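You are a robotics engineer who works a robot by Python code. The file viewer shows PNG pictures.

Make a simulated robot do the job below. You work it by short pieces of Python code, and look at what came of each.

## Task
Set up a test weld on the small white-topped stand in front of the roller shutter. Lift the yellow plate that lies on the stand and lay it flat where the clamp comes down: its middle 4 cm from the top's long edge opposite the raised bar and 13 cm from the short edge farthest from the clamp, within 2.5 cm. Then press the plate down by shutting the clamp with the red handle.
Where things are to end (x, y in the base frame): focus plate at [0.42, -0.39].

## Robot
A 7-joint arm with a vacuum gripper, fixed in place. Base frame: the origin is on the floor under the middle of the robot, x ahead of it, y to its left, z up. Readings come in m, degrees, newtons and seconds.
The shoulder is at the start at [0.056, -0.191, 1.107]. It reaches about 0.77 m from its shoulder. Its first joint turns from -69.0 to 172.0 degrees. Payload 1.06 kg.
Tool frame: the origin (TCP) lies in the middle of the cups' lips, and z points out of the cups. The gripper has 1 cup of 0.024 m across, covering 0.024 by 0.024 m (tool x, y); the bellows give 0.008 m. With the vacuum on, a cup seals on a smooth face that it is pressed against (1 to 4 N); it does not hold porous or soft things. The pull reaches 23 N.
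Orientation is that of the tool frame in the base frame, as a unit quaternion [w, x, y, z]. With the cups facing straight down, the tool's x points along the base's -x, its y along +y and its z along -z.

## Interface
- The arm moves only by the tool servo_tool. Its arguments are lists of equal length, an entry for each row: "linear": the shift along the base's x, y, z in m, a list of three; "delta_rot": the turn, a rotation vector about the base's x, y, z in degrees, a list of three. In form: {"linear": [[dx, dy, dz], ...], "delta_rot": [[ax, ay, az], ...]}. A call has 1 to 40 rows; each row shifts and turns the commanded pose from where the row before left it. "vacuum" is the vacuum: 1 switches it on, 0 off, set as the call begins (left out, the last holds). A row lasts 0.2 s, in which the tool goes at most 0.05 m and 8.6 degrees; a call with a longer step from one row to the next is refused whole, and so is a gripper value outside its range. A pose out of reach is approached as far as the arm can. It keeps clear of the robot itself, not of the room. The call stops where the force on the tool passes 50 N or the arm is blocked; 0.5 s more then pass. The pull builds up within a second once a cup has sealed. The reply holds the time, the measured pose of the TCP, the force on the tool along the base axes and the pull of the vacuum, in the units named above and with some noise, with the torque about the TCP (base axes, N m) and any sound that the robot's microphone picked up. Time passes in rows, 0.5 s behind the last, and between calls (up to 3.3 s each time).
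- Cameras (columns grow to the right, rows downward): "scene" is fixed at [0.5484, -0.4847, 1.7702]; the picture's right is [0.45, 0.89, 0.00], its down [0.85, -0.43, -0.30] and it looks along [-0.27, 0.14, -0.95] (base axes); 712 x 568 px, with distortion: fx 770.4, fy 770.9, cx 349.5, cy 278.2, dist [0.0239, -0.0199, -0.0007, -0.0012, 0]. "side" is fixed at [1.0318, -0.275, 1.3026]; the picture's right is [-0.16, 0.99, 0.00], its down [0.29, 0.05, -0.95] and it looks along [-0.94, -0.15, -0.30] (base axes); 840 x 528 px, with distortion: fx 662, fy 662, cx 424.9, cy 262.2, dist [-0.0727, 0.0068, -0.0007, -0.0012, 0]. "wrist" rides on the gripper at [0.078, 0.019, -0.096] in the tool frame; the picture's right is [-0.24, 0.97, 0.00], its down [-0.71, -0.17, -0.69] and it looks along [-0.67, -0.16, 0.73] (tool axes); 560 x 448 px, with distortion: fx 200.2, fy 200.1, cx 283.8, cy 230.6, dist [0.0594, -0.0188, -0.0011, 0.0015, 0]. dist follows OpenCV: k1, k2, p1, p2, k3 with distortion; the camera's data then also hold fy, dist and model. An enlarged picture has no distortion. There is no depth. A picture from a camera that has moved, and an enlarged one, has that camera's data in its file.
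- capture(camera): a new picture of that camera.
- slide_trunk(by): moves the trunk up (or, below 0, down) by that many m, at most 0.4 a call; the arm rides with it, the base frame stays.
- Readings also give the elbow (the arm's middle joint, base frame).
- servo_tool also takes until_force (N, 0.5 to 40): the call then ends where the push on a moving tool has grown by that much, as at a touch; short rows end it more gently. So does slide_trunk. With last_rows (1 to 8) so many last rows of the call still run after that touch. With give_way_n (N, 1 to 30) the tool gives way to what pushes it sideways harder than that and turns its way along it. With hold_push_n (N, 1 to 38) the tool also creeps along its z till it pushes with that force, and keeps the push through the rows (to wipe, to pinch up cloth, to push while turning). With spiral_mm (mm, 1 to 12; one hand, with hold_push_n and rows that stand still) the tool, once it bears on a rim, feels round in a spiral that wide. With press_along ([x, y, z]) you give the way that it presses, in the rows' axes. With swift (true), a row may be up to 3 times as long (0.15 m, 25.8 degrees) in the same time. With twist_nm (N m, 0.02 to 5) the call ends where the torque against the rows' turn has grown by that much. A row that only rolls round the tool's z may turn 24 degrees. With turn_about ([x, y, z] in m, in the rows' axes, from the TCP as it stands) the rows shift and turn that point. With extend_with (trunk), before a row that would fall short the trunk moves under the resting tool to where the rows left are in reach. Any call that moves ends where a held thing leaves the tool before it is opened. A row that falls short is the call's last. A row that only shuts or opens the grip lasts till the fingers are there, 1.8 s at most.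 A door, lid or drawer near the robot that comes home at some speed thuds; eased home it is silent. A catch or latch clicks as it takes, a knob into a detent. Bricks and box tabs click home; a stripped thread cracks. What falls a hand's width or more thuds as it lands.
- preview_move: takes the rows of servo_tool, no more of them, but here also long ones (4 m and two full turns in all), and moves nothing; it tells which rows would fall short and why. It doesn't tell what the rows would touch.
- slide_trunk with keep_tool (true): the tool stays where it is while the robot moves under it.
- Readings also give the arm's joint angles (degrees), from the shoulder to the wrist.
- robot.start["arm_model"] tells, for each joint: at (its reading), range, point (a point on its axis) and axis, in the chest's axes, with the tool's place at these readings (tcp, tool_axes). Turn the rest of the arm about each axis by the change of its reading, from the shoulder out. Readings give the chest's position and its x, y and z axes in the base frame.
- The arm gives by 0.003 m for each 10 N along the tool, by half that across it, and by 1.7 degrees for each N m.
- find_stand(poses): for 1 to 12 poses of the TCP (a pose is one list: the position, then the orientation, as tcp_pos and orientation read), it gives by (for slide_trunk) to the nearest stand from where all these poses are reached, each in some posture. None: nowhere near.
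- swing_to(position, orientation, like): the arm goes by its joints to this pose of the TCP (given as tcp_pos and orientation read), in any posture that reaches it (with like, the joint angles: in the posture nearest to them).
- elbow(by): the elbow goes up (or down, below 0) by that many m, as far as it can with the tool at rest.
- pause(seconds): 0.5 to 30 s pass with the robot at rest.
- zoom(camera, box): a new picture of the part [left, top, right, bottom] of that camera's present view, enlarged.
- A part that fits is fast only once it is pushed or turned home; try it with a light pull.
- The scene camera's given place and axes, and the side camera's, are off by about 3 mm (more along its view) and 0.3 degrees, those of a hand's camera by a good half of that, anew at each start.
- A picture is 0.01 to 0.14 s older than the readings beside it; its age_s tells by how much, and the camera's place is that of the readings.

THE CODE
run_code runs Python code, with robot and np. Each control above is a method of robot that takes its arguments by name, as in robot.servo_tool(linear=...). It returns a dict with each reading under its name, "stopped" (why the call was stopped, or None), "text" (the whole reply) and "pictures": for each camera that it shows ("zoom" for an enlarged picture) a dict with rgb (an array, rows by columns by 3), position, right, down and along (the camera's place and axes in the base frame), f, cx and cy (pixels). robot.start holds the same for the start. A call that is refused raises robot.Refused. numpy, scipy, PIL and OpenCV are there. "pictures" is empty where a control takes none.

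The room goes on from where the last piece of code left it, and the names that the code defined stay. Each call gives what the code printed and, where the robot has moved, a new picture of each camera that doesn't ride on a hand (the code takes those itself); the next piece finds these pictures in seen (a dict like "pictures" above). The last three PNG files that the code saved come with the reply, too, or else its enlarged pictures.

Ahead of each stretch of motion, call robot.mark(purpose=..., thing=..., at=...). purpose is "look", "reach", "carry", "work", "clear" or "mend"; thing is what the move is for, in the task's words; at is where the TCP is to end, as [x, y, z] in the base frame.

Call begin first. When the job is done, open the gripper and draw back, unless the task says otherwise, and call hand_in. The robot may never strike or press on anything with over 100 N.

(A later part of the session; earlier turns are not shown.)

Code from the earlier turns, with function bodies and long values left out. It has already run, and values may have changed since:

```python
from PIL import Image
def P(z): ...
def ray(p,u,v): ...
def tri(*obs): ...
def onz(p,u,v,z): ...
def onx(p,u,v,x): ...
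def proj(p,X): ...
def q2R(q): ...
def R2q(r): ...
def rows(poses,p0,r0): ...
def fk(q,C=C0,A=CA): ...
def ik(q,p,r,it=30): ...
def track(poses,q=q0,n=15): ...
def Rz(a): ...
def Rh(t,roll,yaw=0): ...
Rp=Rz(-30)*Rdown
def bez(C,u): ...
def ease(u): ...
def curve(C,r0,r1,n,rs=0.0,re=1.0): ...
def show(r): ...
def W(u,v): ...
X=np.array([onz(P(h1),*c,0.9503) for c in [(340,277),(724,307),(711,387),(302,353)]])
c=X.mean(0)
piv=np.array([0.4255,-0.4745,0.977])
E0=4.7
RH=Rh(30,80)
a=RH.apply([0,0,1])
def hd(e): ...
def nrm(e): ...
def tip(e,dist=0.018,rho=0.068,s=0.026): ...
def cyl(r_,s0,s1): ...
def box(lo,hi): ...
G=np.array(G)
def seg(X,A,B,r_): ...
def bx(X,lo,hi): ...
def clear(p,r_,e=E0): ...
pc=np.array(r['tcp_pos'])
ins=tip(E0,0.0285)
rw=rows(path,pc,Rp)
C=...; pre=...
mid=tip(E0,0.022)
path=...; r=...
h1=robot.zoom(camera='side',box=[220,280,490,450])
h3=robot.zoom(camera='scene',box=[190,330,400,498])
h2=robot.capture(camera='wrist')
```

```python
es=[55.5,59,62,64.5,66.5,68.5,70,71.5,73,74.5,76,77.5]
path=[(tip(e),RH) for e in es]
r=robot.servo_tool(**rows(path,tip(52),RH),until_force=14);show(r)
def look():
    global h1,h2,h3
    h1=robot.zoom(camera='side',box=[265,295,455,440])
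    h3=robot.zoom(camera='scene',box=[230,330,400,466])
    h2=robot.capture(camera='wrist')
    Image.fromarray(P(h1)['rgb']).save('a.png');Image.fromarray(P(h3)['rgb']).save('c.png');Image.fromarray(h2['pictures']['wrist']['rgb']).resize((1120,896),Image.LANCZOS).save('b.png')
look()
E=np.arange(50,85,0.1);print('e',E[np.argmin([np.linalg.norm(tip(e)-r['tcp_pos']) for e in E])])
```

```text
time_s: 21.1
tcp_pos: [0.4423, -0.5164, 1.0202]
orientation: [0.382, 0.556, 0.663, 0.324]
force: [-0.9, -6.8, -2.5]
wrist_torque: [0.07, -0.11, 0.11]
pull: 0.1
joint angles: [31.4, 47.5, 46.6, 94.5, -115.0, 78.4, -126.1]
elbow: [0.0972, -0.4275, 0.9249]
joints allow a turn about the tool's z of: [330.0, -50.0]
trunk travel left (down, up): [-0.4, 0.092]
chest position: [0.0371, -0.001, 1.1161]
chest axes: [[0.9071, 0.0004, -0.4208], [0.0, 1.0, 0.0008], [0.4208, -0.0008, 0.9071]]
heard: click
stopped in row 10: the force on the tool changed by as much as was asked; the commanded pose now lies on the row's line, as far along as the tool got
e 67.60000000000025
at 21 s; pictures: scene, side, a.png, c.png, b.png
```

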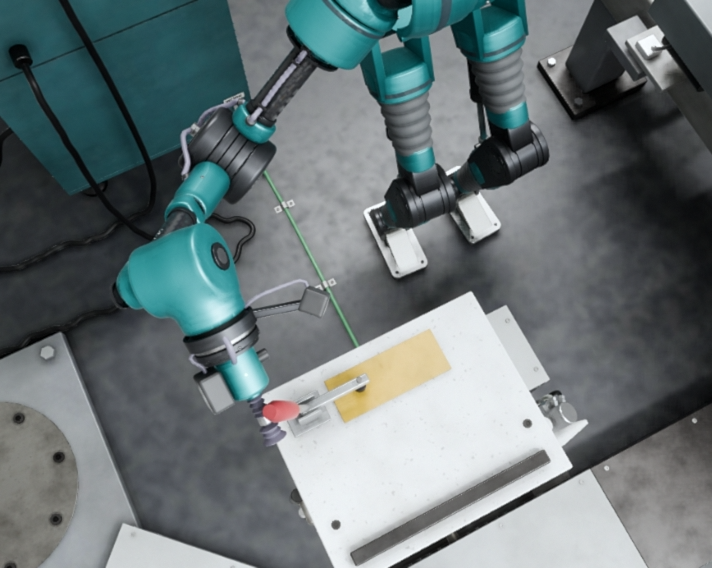

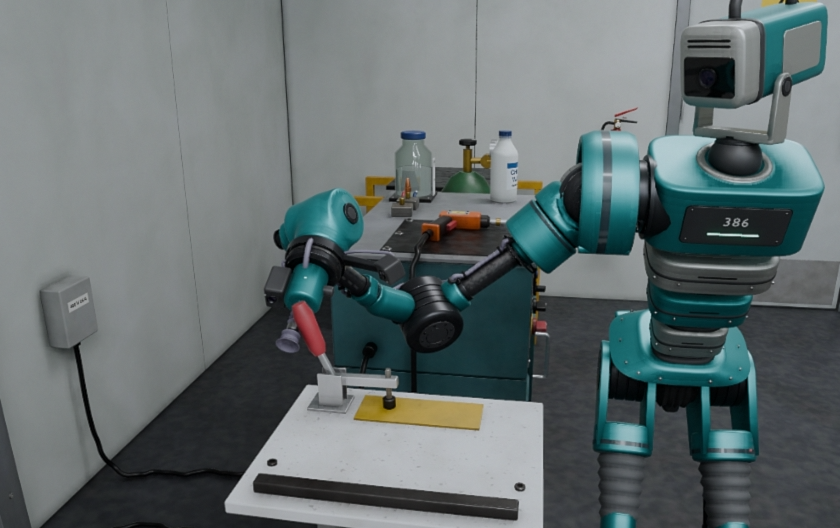

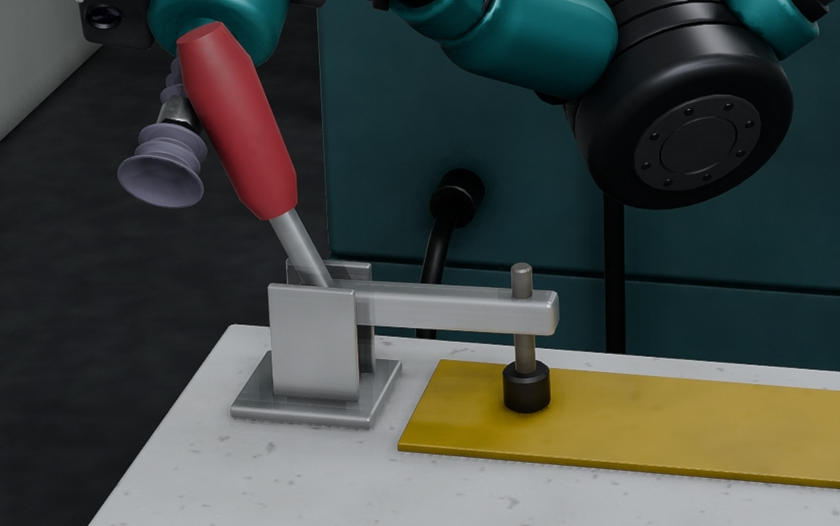

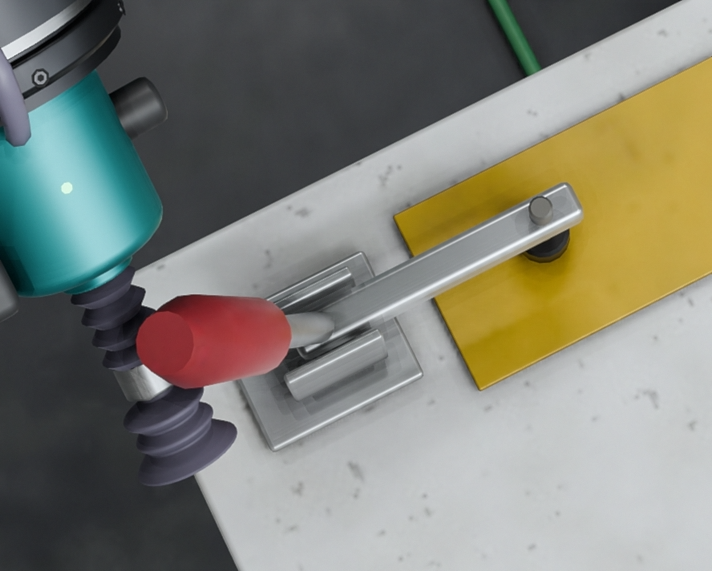

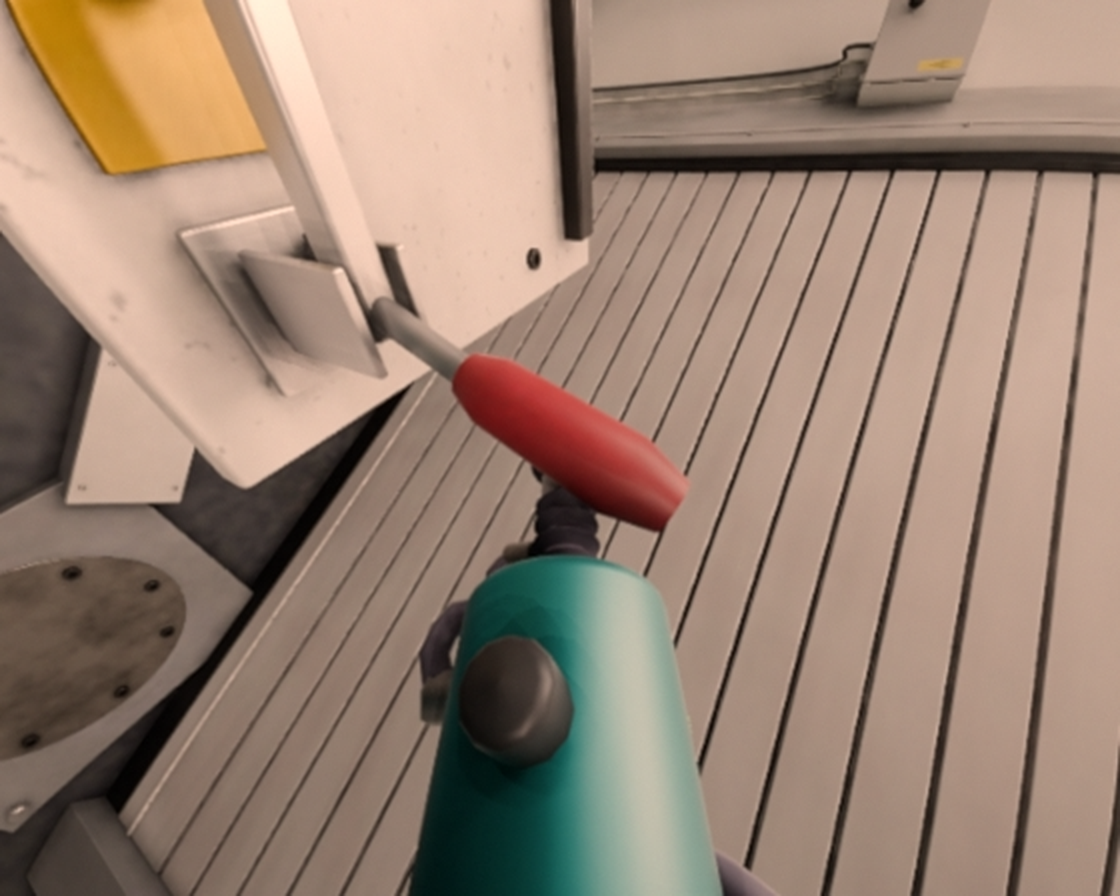

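```python
print('pad front bottom',onx(P(h1),528,412,0.4365),'pad left/right',onx(P(h1),504,398,0.4295),onx(P(h1),551,400,0.4295))
A1=tri((P(h1),521,268),(P(h3),541,209));print('spindle top',A1)
he=tri((P(h1),200,32),(P(h3),164,342))[0];hn=tri((P(h1),279,210),(P(h3),286,330))[0];print(he,hn,np.degrees(np.arctan2(he[2]-0.978,-0.472-he[1])))
b1=onx(P(h1),358,325,0.434);b2=onx(P(h1),548,334,0.434);print(b1,b2,np.degrees(np.arctan2(b2[2]-b1[2],b2[1]-b1[1])))
k=robot.zoom(camera='side',box=[350,360,430,420])
```

```text
pad front bottom [ 0.4365 -0.4094  0.9523] pad left/right [ 0.4295 -0.4181  0.9521] [ 0.4295 -0.404   0.9528]
spindle top (array([ 0.4291, -0.4133,  0.9941]), [0.0009, 0.0009])
[ 0.4285 -0.5061  1.0606] [ 0.4306 -0.4826  1.008 ] 67.58268950476123
[ 0.434  -0.46    0.9746] [ 0.434  -0.4037  0.9766] 1.97242746979767
at 21 s; pictures: 059_zoom.png
```

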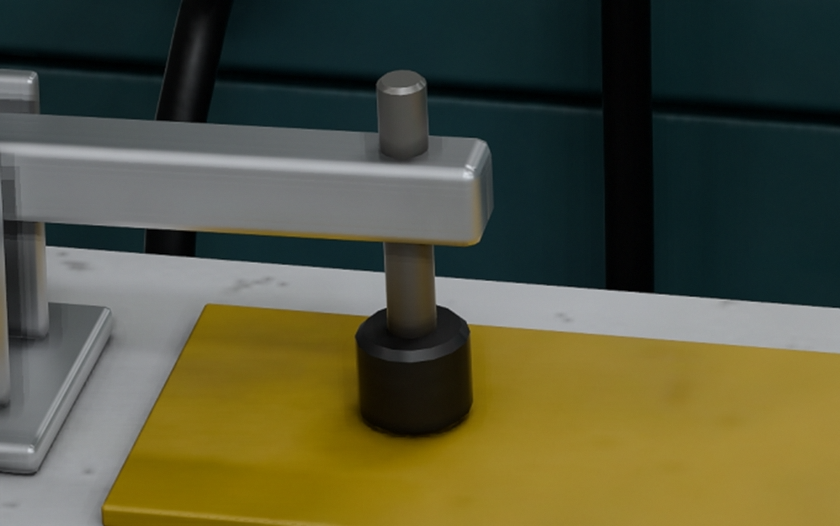

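```python
pc=np.array(r['tcp_pos']);n=nrm(68)
end=pc-0.035*n-0.10*a+[0,0,0.01]
path=curve([pc,pc-0.025*n,pc-0.035*n-0.03*a,end],RH,RH,8)
print([clear(p,RH,68).round(3) for p,_ in path]);rw=rows(path,pc,RH)
pv=robot.preview_move(**rw)['text'];print(pv)
if 'every row' in pv:
    robot.mark(purpose='clear',thing='red handle of the clamp',at=end.tolist())
    r=robot.servo_tool(**rw);show(r)
    f1=robot.zoom(camera='side',box=[350,360,430,420])
    f2=robot.zoom(camera='side',box=[265,295,555,470])
    f3=robot.zoom(camera='scene',box=[240,280,500,488])
```

```text
[array([0.059, 0.035, 0.046, 0.079, 0.006]), array([0.06 , 0.042, 0.053, 0.087, 0.016]), array([0.067, 0.052, 0.063, 0.105, 0.022]), array([0.078, 0.065, 0.078, 0.12 , 0.03 ]), array([0.09 , 0.081, 0.094, 0.131, 0.043]), array([0.104, 0.096, 0.109, 0.142, 0.057]), array([0.114, 0.108, 0.12 , 0.15 , 0.068]), array([0.12 , 0.114, 0.126, 0.154, 0.074])]
every row is in reach
time_s: 23.0
tcp_pos: [0.3487, -0.5475, 1.0672]
orientation: [0.383, 0.556, 0.664, 0.322]
force: [-0.7, 1.0, -0.2]
wrist_torque: [0.0, 0.01, 0.02]
pull: 0.0
joint angles: [22.8, 50.5, 67.3, 97.1, -107.2, 91.7, -129.1]
elbow: [0.0607, -0.4397, 0.9325]
joints allow a turn about the tool's z of: [310.0, -40.0]
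trunk travel left (down, up): [-0.4, 0.092]
chest position: [0.0386, 0.0003, 1.1155]
chest axes: [[0.9068, 0.0, -0.4215], [0.0, 1.0, 0.0], [0.4215, 0.0, 0.9068]]
at 23 s; pictures: scene, side, 062_zoom.png, 063_zoom.png, 064_zoom.png
```

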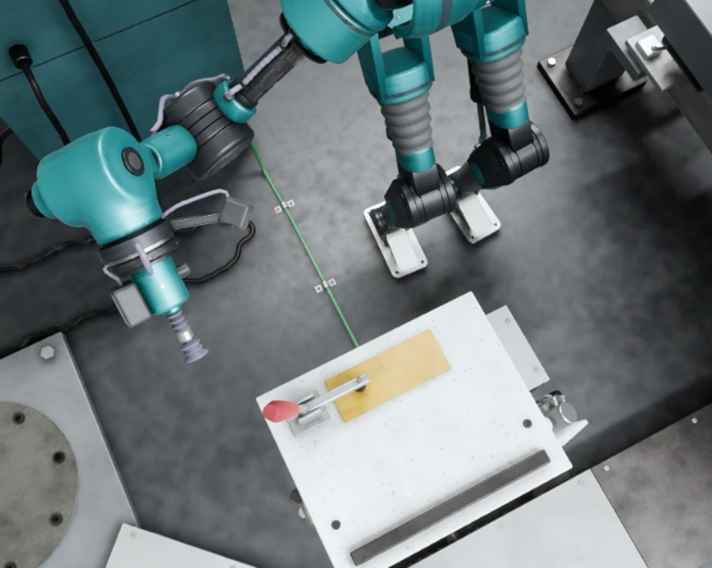

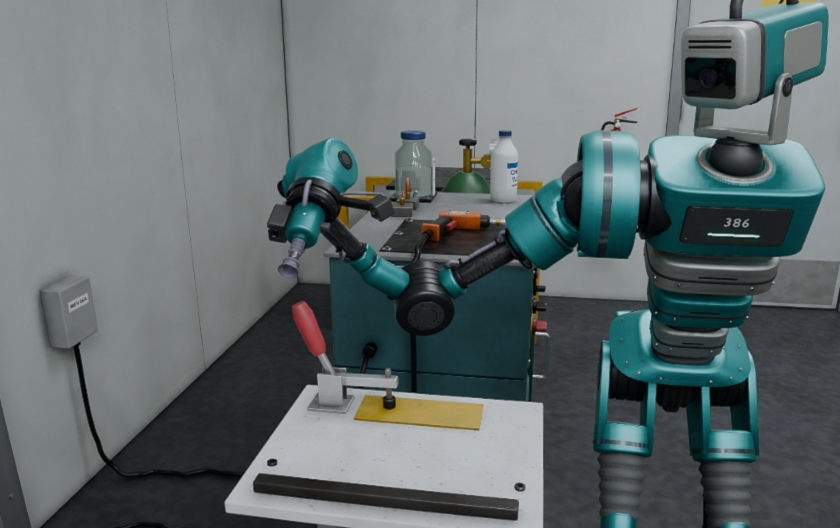

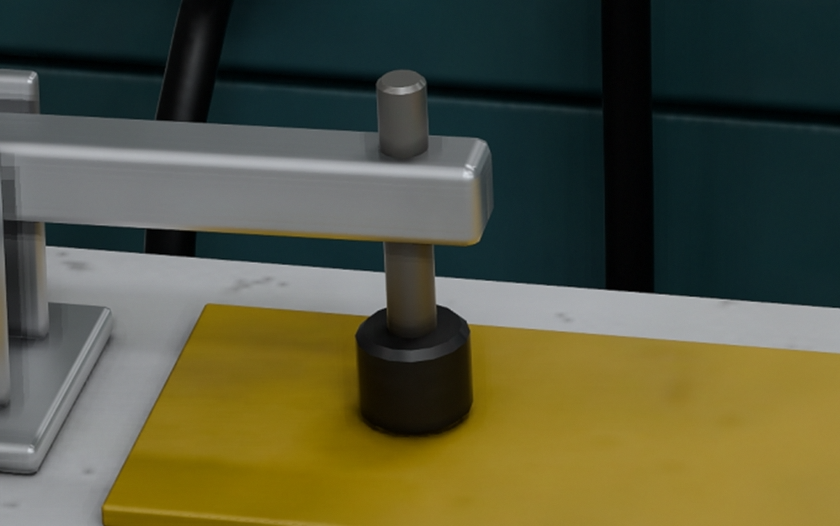

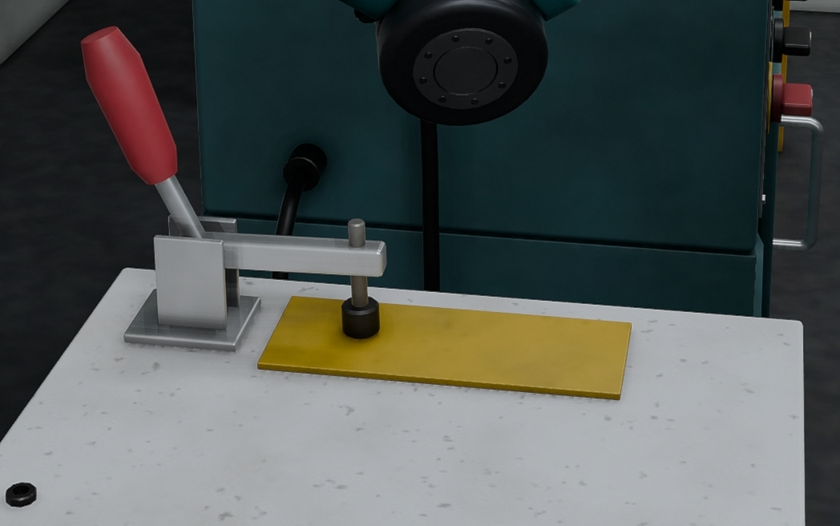

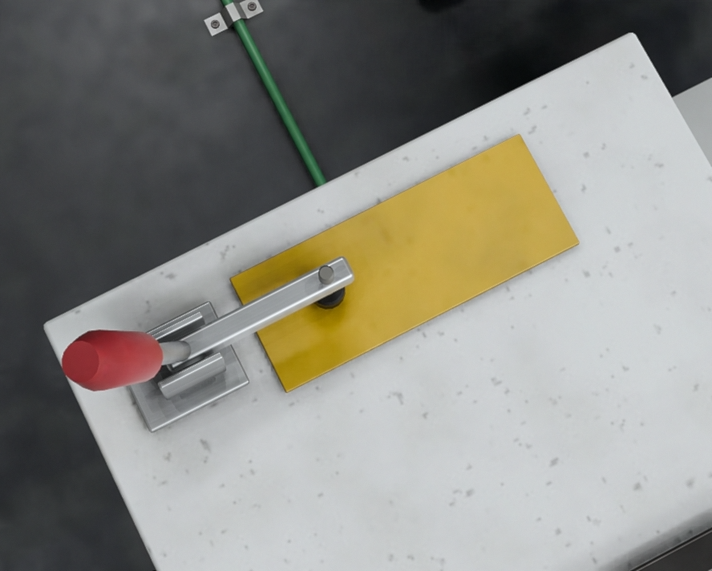

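```python
X=np.array([tri((P(f3),*a_),(P(f2),*b_))[0] for a_,b_ in [((231,279),(291,296)),((520,134),(631,323)),((579,242),(620,394)),((287,391),(258,365))]]);c=X.mean(0)
t1=tri((P(f3),43,325),(P(f2),123,268))[0];t2=tri((P(f3),634,32),(P(f2),803,321))[0]
print(X,c,t1,t2,'long edge',c[0]-(t1[0]+t2[0])/2,'short edge',t2[1]-c[1])
```

```text
[[ 0.4077 -0.4438  0.9506]
 [ 0.4069 -0.315   0.9503]
 [ 0.4556 -0.3149  0.95  ]
 [ 0.4561 -0.4435  0.9494]] [ 0.4316 -0.3793  0.9501] [ 0.3904 -0.5167  0.9471] [ 0.3895 -0.2523  0.9471] long edge 0.04163579571956061 short edge 0.1269647615364135
at 23 s; pictures: none, as the robot has not moved
```

Request:
hand_in()

```text
Handed in.
```

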